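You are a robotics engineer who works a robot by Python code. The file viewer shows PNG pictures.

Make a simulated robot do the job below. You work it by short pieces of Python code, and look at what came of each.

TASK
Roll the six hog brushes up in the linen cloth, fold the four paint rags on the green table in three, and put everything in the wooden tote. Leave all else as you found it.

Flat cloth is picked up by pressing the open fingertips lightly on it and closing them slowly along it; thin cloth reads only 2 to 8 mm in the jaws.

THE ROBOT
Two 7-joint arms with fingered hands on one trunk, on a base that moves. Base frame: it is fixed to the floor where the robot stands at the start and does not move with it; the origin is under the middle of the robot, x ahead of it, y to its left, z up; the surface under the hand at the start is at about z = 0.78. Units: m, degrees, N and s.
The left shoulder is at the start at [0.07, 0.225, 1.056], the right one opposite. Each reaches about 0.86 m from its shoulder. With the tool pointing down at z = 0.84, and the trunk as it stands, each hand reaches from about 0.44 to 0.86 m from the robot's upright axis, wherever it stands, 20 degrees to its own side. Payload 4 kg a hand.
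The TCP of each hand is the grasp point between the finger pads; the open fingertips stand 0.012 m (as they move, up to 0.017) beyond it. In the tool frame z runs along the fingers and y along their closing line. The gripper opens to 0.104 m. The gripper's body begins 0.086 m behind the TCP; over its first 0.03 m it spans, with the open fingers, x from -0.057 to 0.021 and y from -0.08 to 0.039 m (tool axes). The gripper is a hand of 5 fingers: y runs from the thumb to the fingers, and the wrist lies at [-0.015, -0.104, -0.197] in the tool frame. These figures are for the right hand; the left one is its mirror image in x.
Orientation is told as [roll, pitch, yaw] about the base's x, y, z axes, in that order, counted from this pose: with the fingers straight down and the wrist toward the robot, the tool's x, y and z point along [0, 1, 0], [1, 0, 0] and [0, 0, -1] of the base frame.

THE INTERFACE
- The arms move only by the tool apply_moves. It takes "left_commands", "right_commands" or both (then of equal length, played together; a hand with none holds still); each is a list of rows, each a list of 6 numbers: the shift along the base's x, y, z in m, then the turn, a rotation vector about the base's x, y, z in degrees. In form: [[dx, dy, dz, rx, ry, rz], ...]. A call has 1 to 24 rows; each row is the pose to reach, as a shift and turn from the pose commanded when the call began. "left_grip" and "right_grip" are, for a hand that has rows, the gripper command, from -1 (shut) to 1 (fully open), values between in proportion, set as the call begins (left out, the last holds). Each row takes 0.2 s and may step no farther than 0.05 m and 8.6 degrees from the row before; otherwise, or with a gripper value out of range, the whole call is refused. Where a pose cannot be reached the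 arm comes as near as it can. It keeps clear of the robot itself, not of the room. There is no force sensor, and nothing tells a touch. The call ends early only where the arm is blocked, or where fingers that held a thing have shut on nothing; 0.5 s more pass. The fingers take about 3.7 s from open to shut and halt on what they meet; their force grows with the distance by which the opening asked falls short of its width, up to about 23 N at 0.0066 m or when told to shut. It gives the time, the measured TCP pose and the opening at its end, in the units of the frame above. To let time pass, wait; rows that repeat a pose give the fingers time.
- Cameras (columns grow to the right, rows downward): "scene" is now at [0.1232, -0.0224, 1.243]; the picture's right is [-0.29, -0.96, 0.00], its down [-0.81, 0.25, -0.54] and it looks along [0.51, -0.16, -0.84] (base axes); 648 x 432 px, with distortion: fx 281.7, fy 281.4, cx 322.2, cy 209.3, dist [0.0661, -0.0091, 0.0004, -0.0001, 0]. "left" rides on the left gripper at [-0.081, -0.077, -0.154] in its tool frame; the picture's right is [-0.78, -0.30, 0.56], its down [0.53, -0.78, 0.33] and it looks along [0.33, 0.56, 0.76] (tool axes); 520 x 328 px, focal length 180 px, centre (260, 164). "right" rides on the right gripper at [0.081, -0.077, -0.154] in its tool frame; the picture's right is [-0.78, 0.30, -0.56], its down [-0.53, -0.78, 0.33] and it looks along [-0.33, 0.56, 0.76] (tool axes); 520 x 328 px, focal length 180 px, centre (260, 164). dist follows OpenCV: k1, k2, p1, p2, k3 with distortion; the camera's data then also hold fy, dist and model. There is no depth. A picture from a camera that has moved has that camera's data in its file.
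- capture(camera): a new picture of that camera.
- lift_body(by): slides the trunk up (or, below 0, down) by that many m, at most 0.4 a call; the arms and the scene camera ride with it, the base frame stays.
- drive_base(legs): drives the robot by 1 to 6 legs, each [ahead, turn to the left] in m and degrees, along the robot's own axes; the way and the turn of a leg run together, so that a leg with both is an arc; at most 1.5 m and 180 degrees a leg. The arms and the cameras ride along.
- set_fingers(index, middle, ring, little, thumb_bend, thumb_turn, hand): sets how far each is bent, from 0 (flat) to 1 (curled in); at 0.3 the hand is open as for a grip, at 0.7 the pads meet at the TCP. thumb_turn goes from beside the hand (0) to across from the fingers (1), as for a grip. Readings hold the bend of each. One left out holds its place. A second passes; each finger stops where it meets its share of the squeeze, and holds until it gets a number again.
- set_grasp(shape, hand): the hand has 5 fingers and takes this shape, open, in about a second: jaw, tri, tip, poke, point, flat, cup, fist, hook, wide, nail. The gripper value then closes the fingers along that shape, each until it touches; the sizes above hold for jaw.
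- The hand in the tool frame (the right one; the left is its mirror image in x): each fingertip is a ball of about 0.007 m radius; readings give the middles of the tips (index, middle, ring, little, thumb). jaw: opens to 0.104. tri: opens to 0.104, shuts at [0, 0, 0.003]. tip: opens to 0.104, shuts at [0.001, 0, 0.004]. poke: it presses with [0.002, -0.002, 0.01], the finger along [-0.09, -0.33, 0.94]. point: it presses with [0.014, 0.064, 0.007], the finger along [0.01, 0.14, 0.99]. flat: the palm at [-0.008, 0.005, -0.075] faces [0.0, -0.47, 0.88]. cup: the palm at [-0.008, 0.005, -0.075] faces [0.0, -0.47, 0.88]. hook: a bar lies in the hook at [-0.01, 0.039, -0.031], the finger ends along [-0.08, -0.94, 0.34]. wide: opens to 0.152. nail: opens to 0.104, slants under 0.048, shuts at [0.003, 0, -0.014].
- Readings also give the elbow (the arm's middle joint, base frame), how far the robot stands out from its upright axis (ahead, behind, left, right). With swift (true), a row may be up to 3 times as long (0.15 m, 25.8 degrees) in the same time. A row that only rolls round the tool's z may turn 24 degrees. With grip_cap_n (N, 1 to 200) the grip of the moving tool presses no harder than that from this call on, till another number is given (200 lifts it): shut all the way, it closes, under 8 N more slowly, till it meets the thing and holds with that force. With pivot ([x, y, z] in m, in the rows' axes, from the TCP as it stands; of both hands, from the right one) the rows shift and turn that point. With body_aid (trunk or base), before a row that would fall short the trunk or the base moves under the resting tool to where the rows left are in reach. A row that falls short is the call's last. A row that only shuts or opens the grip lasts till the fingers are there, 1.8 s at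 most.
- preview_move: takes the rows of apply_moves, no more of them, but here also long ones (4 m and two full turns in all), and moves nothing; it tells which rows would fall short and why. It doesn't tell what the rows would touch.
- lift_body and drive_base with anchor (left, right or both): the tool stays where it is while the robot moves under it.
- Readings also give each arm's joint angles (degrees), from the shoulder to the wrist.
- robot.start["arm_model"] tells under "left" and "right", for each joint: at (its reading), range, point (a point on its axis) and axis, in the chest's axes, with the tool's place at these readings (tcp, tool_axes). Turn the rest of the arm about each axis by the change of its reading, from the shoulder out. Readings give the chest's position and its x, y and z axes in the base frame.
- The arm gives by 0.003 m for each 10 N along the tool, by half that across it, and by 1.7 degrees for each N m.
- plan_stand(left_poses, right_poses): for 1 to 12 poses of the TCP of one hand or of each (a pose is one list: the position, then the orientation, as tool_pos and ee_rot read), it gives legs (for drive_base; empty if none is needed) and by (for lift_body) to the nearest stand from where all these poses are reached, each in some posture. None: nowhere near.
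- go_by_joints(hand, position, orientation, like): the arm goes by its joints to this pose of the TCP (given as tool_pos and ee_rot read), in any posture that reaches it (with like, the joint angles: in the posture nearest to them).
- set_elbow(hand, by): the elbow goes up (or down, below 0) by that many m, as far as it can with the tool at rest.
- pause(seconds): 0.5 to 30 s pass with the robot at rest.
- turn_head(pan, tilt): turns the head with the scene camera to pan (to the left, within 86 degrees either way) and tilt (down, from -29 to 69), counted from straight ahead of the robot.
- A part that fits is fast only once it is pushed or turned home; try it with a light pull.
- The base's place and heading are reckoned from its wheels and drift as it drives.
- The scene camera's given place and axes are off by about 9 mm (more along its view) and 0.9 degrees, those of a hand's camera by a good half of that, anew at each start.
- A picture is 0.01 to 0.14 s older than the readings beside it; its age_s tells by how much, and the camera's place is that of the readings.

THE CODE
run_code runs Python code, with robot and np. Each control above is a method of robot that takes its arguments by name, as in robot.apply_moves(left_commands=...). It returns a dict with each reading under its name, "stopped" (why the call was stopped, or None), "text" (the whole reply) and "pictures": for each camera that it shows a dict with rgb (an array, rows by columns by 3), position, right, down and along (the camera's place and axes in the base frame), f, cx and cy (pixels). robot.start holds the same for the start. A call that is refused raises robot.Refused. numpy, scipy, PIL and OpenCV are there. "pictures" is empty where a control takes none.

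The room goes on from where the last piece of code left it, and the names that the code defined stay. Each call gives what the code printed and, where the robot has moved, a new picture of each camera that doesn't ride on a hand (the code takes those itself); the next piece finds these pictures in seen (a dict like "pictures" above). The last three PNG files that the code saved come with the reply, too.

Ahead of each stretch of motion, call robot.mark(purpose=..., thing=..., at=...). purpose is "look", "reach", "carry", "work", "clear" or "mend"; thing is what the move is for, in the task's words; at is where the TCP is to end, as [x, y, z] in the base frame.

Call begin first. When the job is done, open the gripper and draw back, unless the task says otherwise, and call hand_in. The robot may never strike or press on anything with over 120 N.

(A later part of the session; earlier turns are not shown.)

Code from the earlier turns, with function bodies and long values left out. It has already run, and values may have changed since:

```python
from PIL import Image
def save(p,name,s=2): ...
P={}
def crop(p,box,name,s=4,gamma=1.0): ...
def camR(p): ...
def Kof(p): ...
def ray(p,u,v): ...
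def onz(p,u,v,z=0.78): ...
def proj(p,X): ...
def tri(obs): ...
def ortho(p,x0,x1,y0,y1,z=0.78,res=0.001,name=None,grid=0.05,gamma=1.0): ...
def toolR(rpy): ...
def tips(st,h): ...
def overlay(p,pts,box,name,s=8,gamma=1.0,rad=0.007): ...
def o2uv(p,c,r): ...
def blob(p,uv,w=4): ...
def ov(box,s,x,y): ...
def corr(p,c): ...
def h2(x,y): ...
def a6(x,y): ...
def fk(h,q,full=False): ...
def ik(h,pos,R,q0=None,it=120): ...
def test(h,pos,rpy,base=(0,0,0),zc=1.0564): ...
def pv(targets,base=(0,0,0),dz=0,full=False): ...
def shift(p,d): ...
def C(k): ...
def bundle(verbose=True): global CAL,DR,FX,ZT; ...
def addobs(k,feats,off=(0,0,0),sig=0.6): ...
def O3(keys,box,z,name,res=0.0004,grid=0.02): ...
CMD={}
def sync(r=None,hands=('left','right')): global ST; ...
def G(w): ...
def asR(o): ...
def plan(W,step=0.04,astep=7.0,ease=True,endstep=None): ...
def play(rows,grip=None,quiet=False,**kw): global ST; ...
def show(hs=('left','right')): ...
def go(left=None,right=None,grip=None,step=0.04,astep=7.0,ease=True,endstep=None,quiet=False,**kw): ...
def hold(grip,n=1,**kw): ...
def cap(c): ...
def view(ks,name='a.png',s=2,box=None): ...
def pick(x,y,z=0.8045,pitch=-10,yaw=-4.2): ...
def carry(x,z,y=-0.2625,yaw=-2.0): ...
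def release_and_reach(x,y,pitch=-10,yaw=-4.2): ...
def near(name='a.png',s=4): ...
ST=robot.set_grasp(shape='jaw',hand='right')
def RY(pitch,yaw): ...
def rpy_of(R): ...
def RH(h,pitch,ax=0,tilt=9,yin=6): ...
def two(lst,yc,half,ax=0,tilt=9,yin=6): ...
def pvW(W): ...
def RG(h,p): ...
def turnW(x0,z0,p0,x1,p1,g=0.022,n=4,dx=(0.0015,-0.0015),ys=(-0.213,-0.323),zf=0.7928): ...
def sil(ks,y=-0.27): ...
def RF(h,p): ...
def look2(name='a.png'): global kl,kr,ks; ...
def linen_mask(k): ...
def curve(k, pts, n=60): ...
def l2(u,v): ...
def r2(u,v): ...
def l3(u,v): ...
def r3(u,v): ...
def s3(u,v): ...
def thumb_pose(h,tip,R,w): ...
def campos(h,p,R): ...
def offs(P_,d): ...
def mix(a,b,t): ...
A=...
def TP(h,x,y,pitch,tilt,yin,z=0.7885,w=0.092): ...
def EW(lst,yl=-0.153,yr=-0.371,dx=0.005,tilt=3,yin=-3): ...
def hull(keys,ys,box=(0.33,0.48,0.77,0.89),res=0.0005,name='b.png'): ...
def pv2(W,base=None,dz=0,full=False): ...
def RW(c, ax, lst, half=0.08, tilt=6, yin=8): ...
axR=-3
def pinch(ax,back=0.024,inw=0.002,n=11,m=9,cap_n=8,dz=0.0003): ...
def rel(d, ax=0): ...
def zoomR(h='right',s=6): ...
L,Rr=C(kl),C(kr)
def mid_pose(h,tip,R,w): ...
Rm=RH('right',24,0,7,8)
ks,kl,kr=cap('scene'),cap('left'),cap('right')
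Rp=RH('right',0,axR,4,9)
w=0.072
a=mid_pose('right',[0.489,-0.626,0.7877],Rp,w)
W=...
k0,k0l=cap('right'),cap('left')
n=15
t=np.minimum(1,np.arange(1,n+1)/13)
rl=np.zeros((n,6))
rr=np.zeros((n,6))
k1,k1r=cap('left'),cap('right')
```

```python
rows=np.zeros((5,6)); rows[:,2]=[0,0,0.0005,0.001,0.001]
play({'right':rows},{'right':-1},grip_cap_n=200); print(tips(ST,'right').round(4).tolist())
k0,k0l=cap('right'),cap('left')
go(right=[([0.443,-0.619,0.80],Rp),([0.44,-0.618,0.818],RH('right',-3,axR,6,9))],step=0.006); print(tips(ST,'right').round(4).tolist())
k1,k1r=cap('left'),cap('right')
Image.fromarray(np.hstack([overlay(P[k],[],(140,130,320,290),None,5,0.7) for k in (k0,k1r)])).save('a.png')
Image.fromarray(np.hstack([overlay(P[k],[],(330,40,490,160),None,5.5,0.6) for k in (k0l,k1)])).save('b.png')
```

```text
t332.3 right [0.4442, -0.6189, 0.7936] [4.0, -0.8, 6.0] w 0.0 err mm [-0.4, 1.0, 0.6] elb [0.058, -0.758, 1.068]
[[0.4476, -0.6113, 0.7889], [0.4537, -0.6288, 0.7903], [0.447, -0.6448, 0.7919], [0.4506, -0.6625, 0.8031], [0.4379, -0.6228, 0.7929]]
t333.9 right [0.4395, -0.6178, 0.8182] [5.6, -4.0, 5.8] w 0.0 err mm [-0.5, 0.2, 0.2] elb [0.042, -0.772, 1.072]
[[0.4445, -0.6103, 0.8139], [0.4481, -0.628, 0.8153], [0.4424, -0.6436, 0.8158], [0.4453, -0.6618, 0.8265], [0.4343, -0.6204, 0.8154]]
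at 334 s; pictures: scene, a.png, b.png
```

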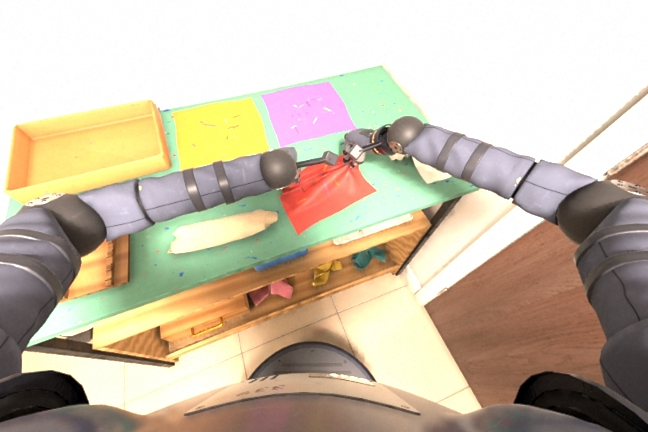

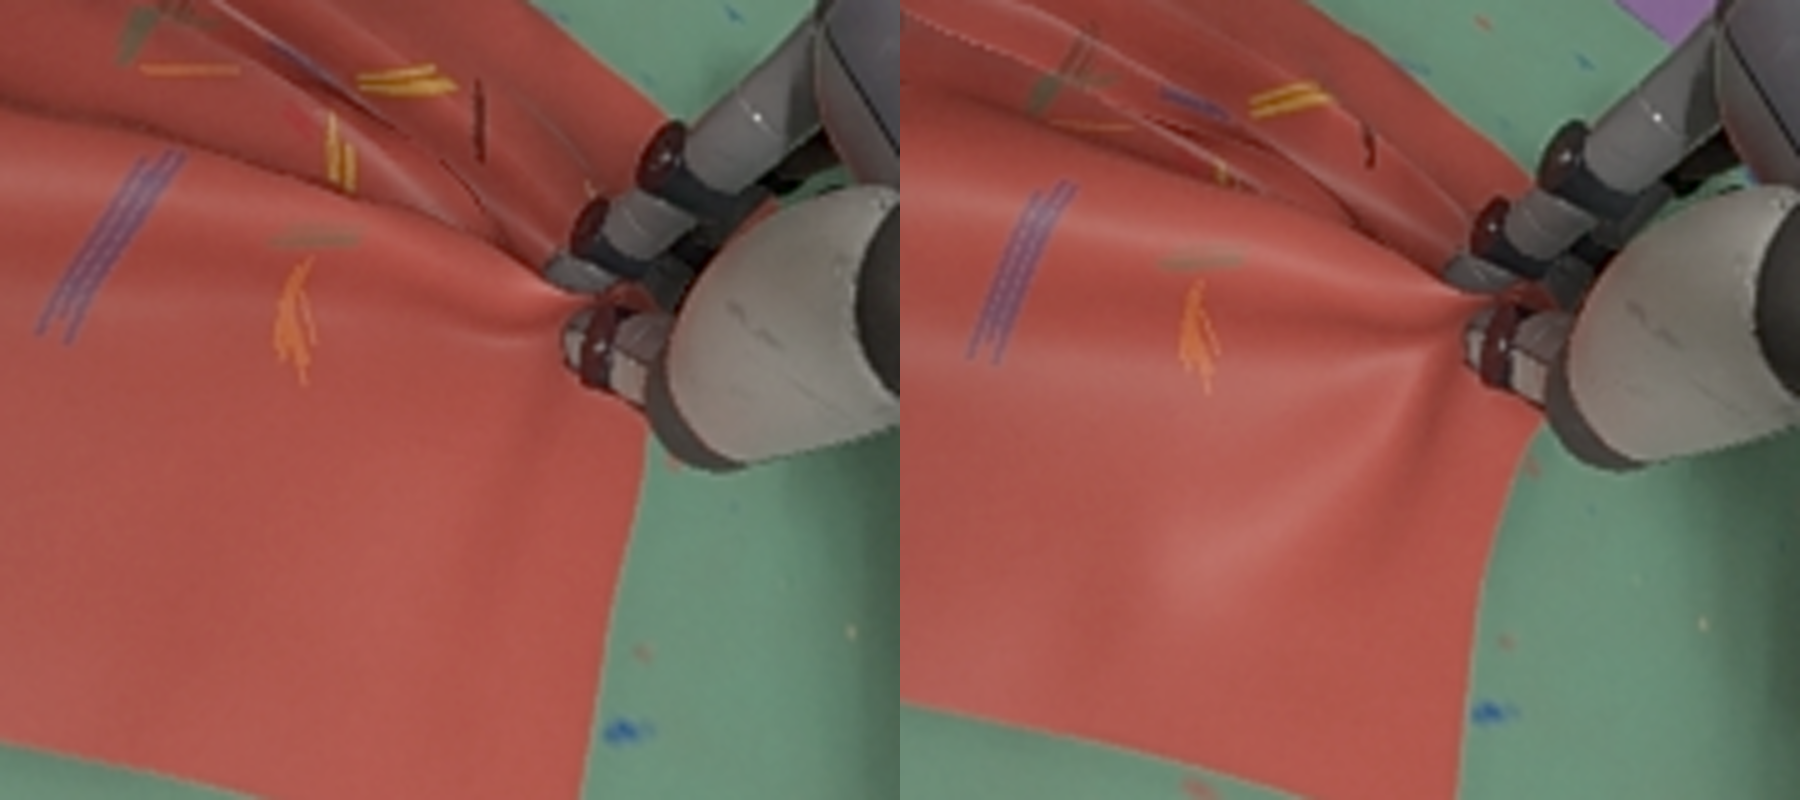

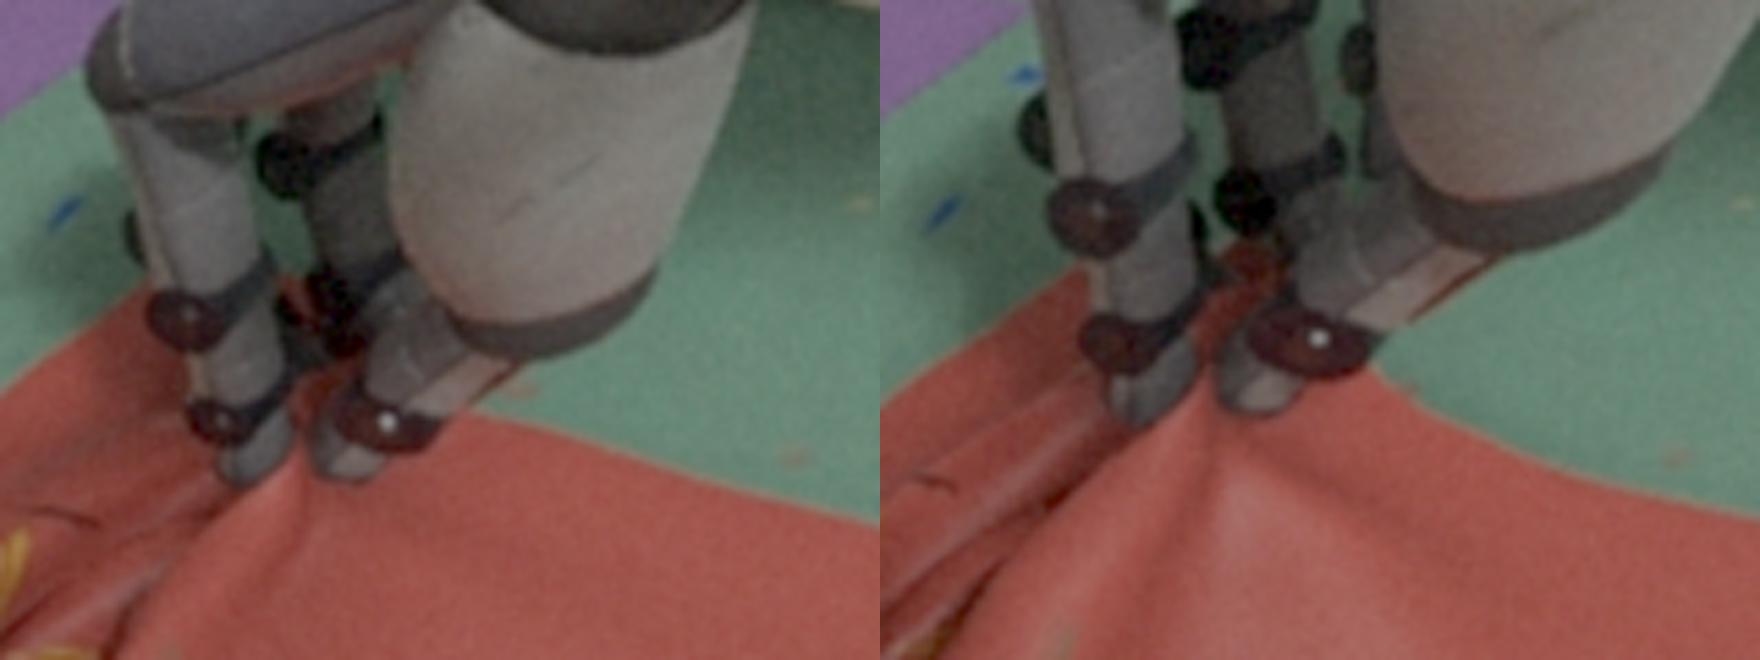

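```python
robot.mark(purpose='mend',thing='red paint rag',at=[0.4446,-0.62,0.792])
go(right=[([0.4446,-0.6199,0.7925],Rp)],step=0.01,endstep=0.002)
n=14; t=np.minimum(1,np.arange(1,n+1)/13)
rl=np.zeros((n,6)); rl[:,0]=0.025*t; rr=np.zeros((n,6)); rr[:,2]=-0.0005*t; rr[:,0]=0.004*t
play({'left':rl,'right':rr},{'right':G(0.07)}); print(tips(ST,'right').round(4).tolist())
ks,kl,kr=cap('scene'),cap('left'),cap('right'); view([kl,kr],'h.png',1.8)
O3([ks,kl,kr],(0.27,0.58,-0.70,-0.40),0.7825,'a.png',res=0.0005)
```

```text
t335.2 right [0.4441, -0.6194, 0.7947] [3.9, -1.1, 5.9] w 0.0 err mm [-0.5, 0.5, 2.2] elb [0.056, -0.758, 1.066]
t338.2 left [0.4701, -0.4638, 0.818] [-7.4, -4.0, -11.8] w 0.0 err mm [0.1, 0.2, 0.0] elb [0.325, -0.093, 1.031]
t338.2 right [0.4486, -0.6203, 0.7932] [4.1, -0.9, 5.9] w 0.0686 err mm [0.0, -0.4, 1.2] elb [0.06, -0.756, 1.066]
[[0.4891, -0.6094, 0.7905], [0.4916, -0.6256, 0.7888], [0.4934, -0.6429, 0.7923], [0.4936, -0.658, 0.8027], [0.4061, -0.6242, 0.7897]]
at 338 s; pictures: scene, h.png, a.png
```

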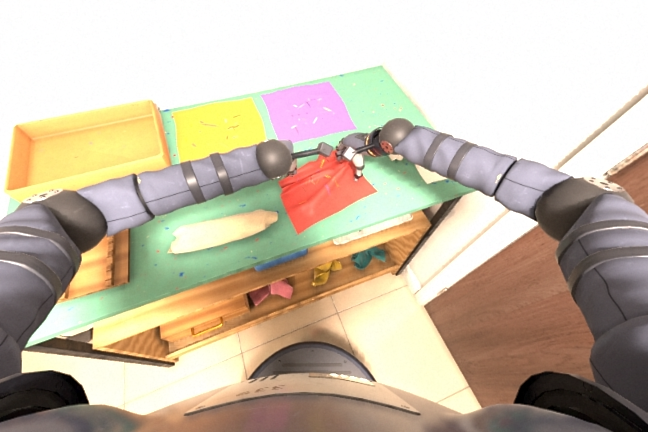

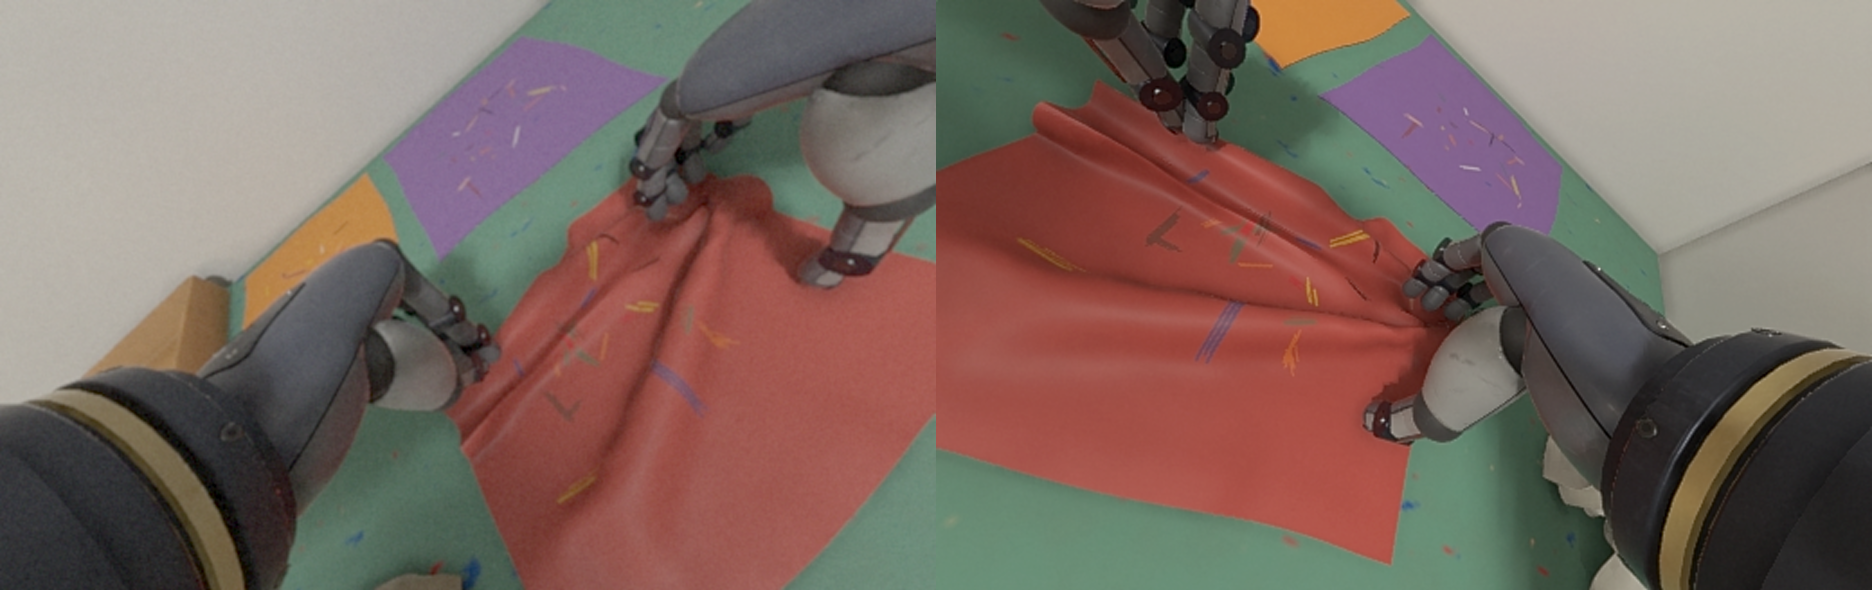

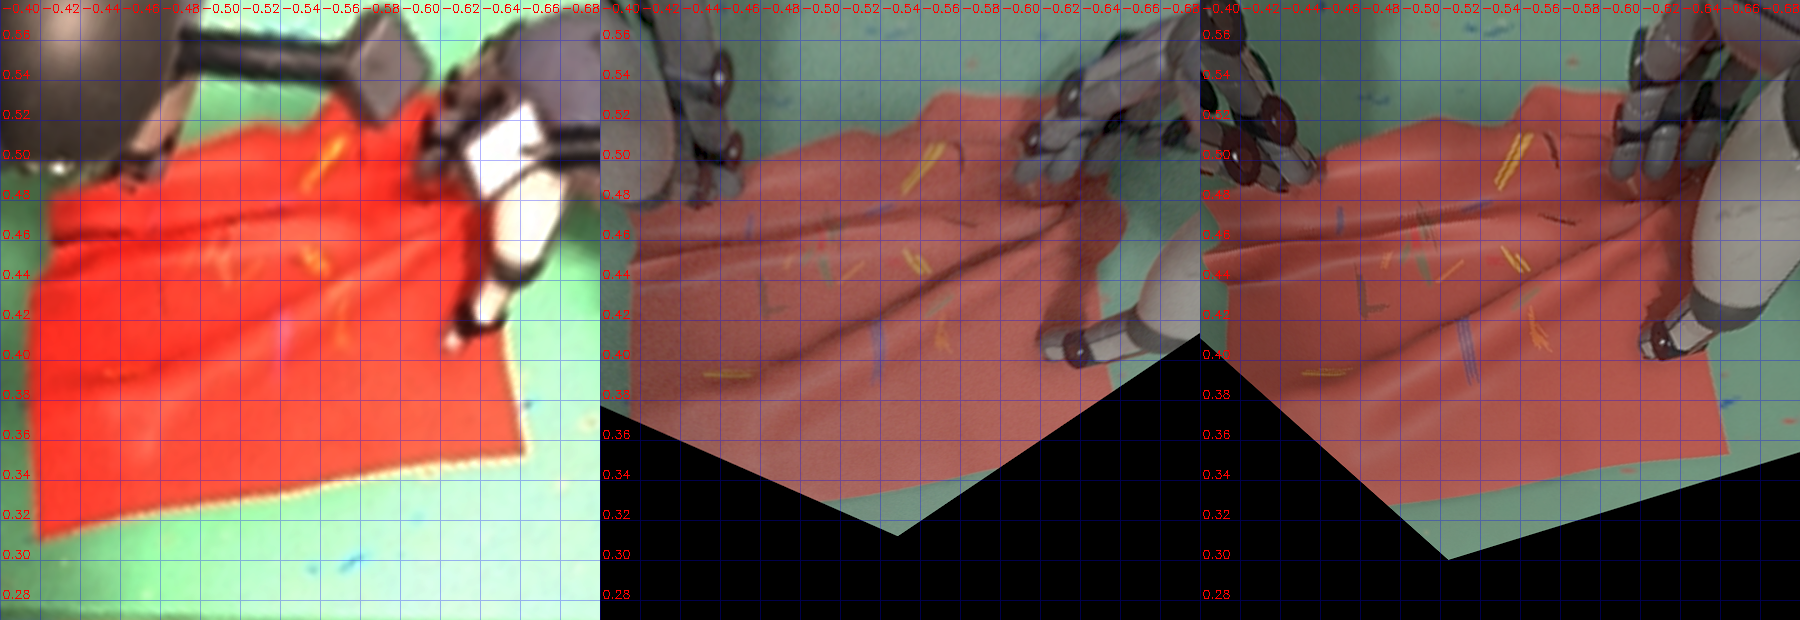

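```python
go(right=[([0.4486,-0.622,0.805],Rp),([0.445,-0.635,0.83],RH('right',4,axR,4,8))],step=0.012)
ks,kl,kr=cap('scene'),cap('left'),cap('right')
Image.fromarray(np.hstack([overlay(P[kr],[],(110,120,290,280),None,5,0.7),overlay(P[kl],[],(290,40,470,200),None,5,0.6)])).save('b.png')
O3([ks,kl,kr],(0.27,0.58,-0.70,-0.40),0.7825,'a.png',res=0.0005)
```

```text
t339.7 right [0.4444, -0.6355, 0.83] [4.8, 3.4, 5.1] w 0.0685 err mm [-0.6, -0.5, 0.0] elb [0.064, -0.766, 1.091]
at 340 s; pictures: scene, b.png, a.png
```

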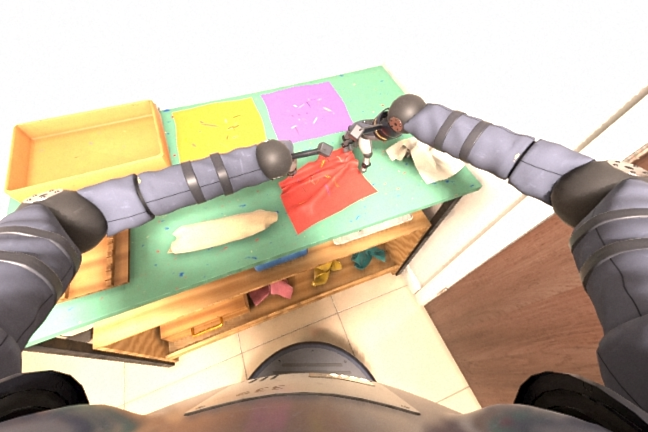

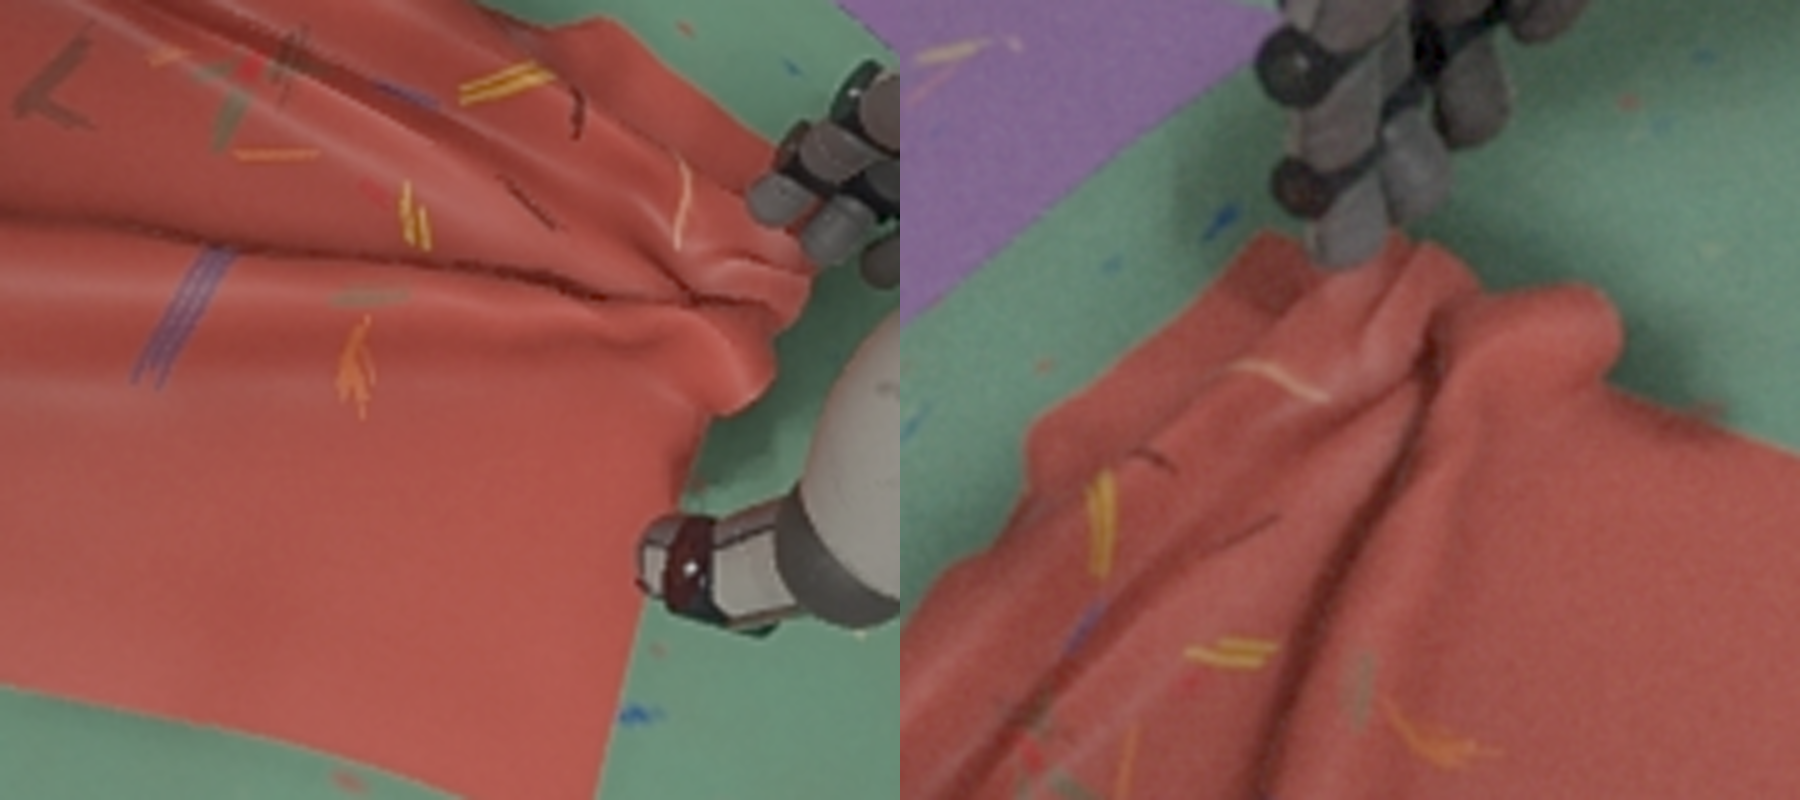

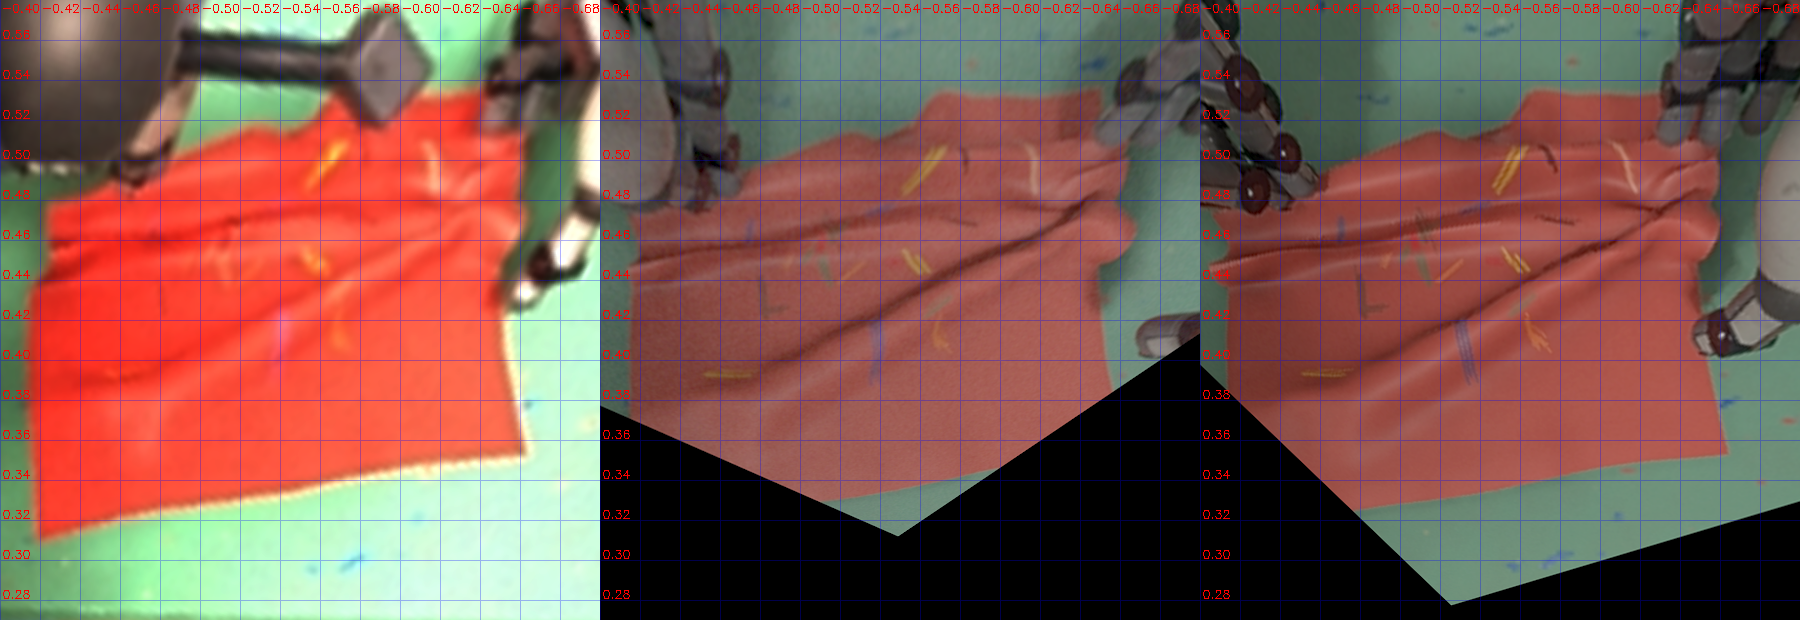

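```python
robot.mark(purpose='mend',thing='red paint rag',at=[0.38,-0.635,0.792])
go(left=[([0.468,-0.464,0.812],RH('left',-3,axR,7,8))],grip={'left':G(0.05)},step=0.001,ease=False,quiet=True,grip_cap_n=200)
def edge_pose(h,pt,ax,w,z=0.788,pitch=-0.3,tilt=3,yin=0):
    return thumb_pose(h,[pt[0],pt[1],z],RH(h,pitch,ax,tilt,yin),w)
w=0.05
E={'left':edge_pose('left',(0.323,-0.445),5,w),'right':edge_pose('right',(0.357,-0.637),5,w)}
W={'left':[([0.46,-0.46,0.835],RH('left',-3,axR,6,7)),offs(E['left'],[0.03,0,0.05]),offs(E['left'],[0,0,0.02])],
   'right':[([0.44,-0.636,0.838],RH('right',3,0,4,6)),offs(E['right'],[0.02,0,0.045]),offs(E['right'],[0,0,0.02])]}
print(pv2(W))
go(**W,grip={'right':G(w)},step=0.025,endstep=0.008)
ks,kl,kr=cap('scene'),cap('left'),cap('right')
O3([ks,kl,kr],(0.27,0.58,-0.70,-0.40),0.7825,'a.png',res=0.0005); view([kl,kr],'h.png',1.8)
for h in A: print(tips(ST,h).round(4).tolist())
```

```text
every row is in reach
t343.4 left [0.3548, -0.4422, 0.8113] [-2.9, -0.2, 5.0] w 0.0498 err mm [-1.0, -0.2, 0.3] elb [0.302, -0.121, 0.999]
t343.4 right [0.3893, -0.6344, 0.8107] [2.9, -0.3, 5.1] w 0.0496 err mm [-0.6, -0.1, -0.3] elb [0.011, -0.793, 1.078]
[[0.3869, -0.4457, 0.8073], [0.3865, -0.4287, 0.807], [0.3859, -0.4129, 0.8103], [0.386, -0.396, 0.8204], [0.3225, -0.4445, 0.8087]]
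[[0.4208, -0.6256, 0.8075], [0.4222, -0.6429, 0.8068], [0.4245, -0.6579, 0.8089], [0.427, -0.6733, 0.8212], [0.3561, -0.6371, 0.8077]]
at 343 s; pictures: scene, a.png, h.png
```

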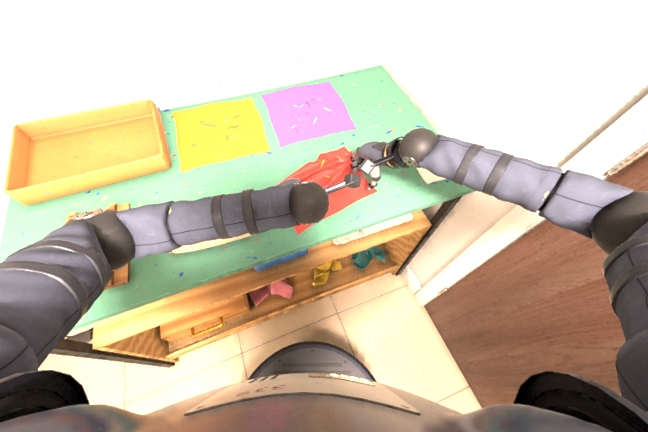

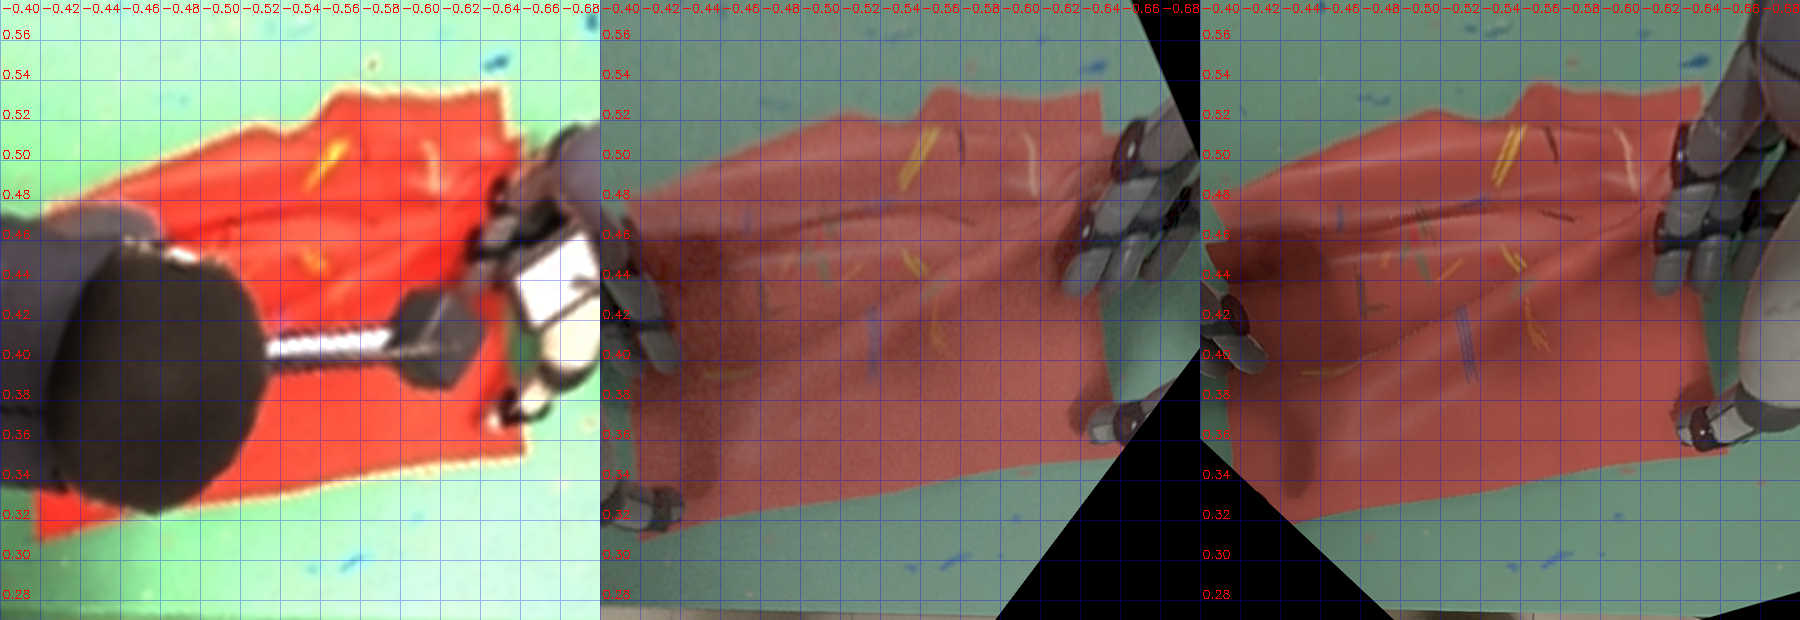

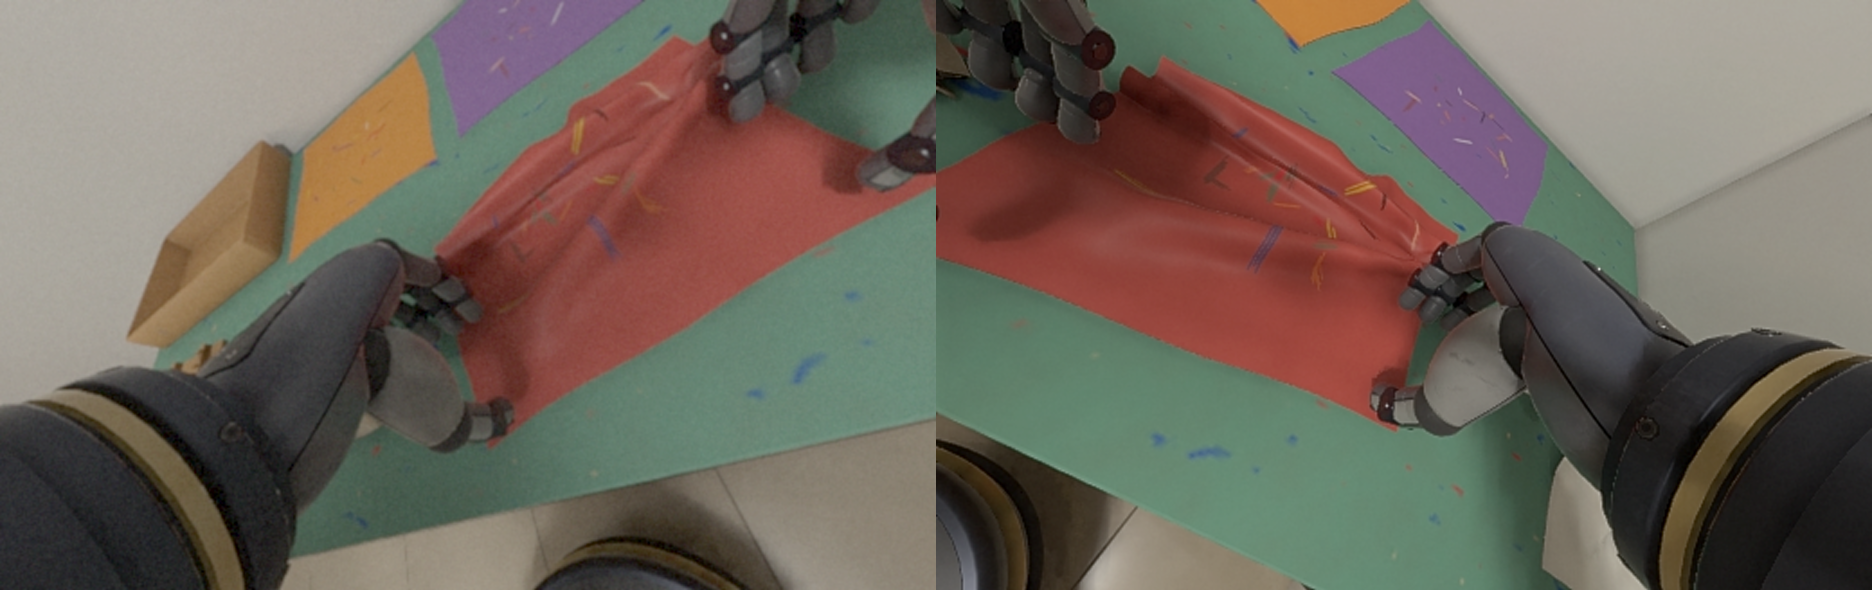

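```python
robot.mark(purpose='reach',thing='red paint rag',at=list(E['right'][0].round(3)))
go(**{h:[offs(E[h],[0,0,0.005]),E[h]] for h in E},step=0.008,endstep=0.002)
n=5; rw=np.zeros((n,6)); rw[:,0]=-0.004*np.arange(1,n+1)/n
play({'left':rw,'right':rw},{'left':G(0.024),'right':G(0.024)},grip_cap_n=8)
for h in A: print(tips(ST,h).round(4).tolist())
kl,kr=near('a.png')
view([kl,kr],'h.png',1.8)
```

```text
t344.9 left [0.3558, -0.4426, 0.7931] [-2.9, -0.5, 5.0] w 0.0502 err mm [-0.0, -0.6, 2.1] elb [0.299, -0.121, 0.995]
t344.9 right [0.39, -0.6343, 0.7929] [2.8, -0.5, 5.1] w 0.0499 err mm [0.1, -0.0, 1.9] elb [0.014, -0.789, 1.072]
STOPPED stopped in row 4 (left hand): the held thing left the tool; the commanded pose is now the measured one
t346.8 left [0.3542, -0.4426, 0.793] [-2.9, -0.6, 5.0] w 0.0214 err mm [0.0, 0.0, 0.0] elb [0.299, -0.121, 0.994]
t346.8 right [0.388, -0.6341, 0.7925] [2.8, -0.6, 5.2] w 0.02 err mm [0.0, 0.0, 0.0] elb [0.011, -0.79, 1.072]
[[0.3671, -0.4481, 0.7906], [0.3738, -0.4306, 0.7898], [0.367, -0.4146, 0.7918], [0.3672, -0.3984, 0.803], [0.3472, -0.4445, 0.7929]]
[[0.3997, -0.6269, 0.7892], [0.4063, -0.6434, 0.789], [0.4018, -0.6602, 0.7916], [0.4059, -0.6755, 0.8025], [0.3783, -0.6339, 0.7915]]
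at 347 s; pictures: scene, a.png, h.png
```

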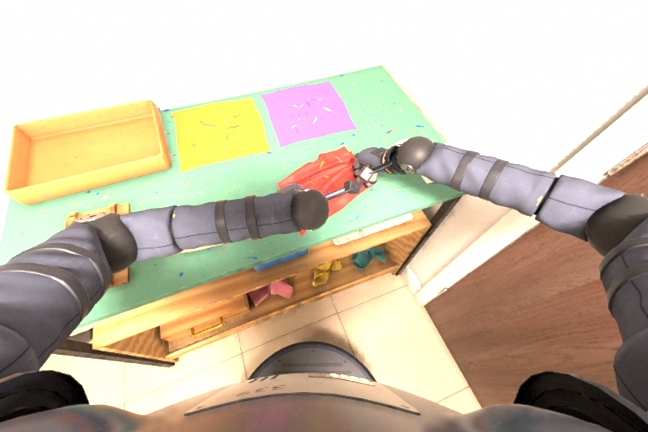

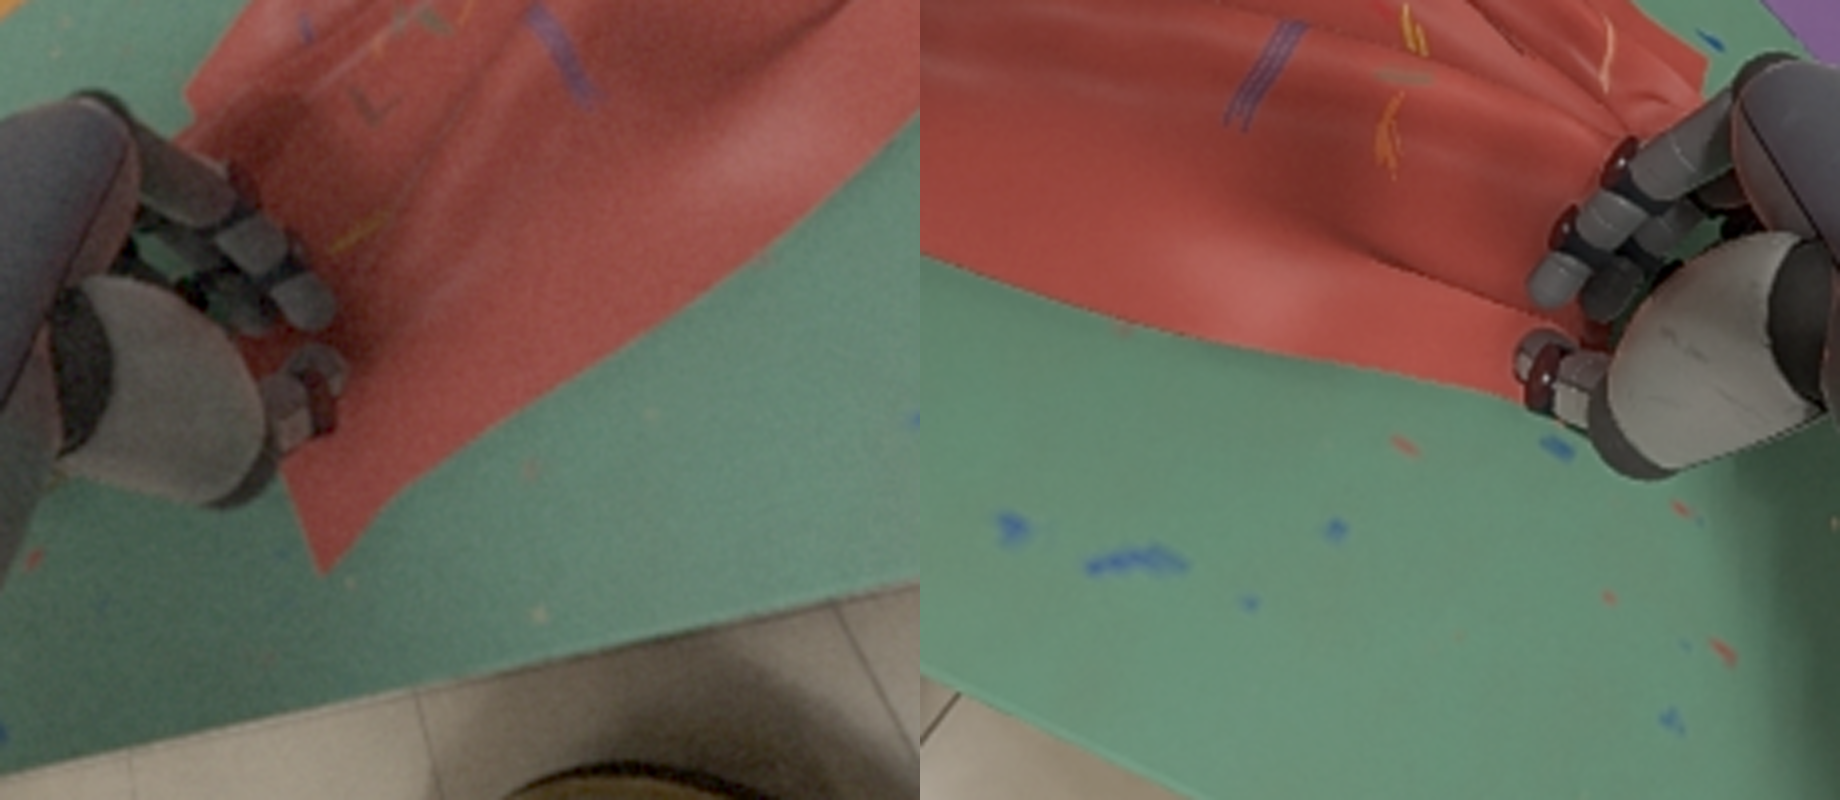

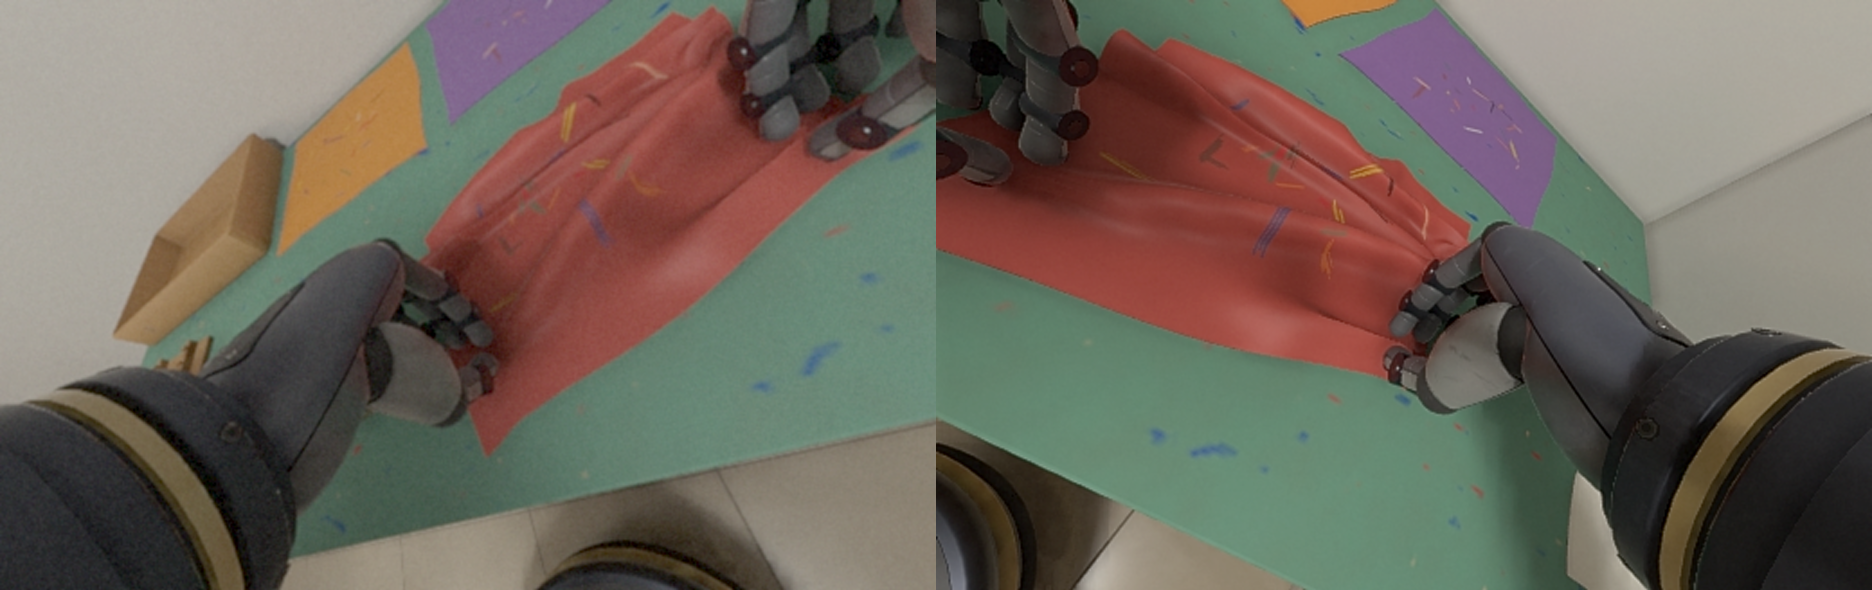

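```python
rw=np.zeros((6,6)); rw[:,2]=-0.0006
play({'right':rw},{'right':-1},grip_cap_n=8); print(tips(ST,'right').round(4).tolist(),ST['right_bend'])
robot.mark(purpose='mend',thing='red paint rag',at=[0.33,-0.445,0.792])
go(left=[offs(CMD['left'],[-0.004,0,0.008]),offs(CMD['left'],[-0.02,0,0.012])],step=0.012,quiet=True)
r=robot.set_fingers(index=0.33,middle=0.33,ring=0.33,little=0.33,thumb_bend=0.68,hand='left'); ST=r
print(r['left_bend'],r['left_fingertips'],tips(ST,'left').round(4).tolist())
ks,kl,kr=cap('scene'),cap('left'),cap('right')
O3([ks,kl,kr],(0.27,0.58,-0.70,-0.40),0.7825,'a.png',res=0.0005); view([kl,kr],'h.png',1.8)
```

```text
t349.0 right [0.3886, -0.6339, 0.7926] [2.8, -0.6, 5.2] w 0.0094 err mm [0.6, 0.2, 0.7] elb [0.012, -0.79, 1.072]
[[0.3948, -0.627, 0.7902], [0.4017, -0.6439, 0.789], [0.3977, -0.66, 0.7917], [0.4009, -0.6769, 0.8025], [0.3835, -0.6335, 0.7927]] [0.7, 0.67, 0.7, 0.7, 0.67, 1.0]
[0.45, 0.48, 0.47, 0.49, 0.68, 1.0] [[-0.0053, 0.0382, 0.0063], [0.0104, 0.0341, 0.0063], [0.0252, 0.0364, 0.0028], [0.041, 0.0368, -0.0131], [-0.001, -0.0115, 0.0024]] [[0.373, -0.4442, 0.7995], [0.3676, -0.4289, 0.7986], [0.3685, -0.4138, 0.8014], [0.3673, -0.3973, 0.8165], [0.3231, -0.444, 0.8026]]
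at 352 s; pictures: scene, a.png, h.png
```

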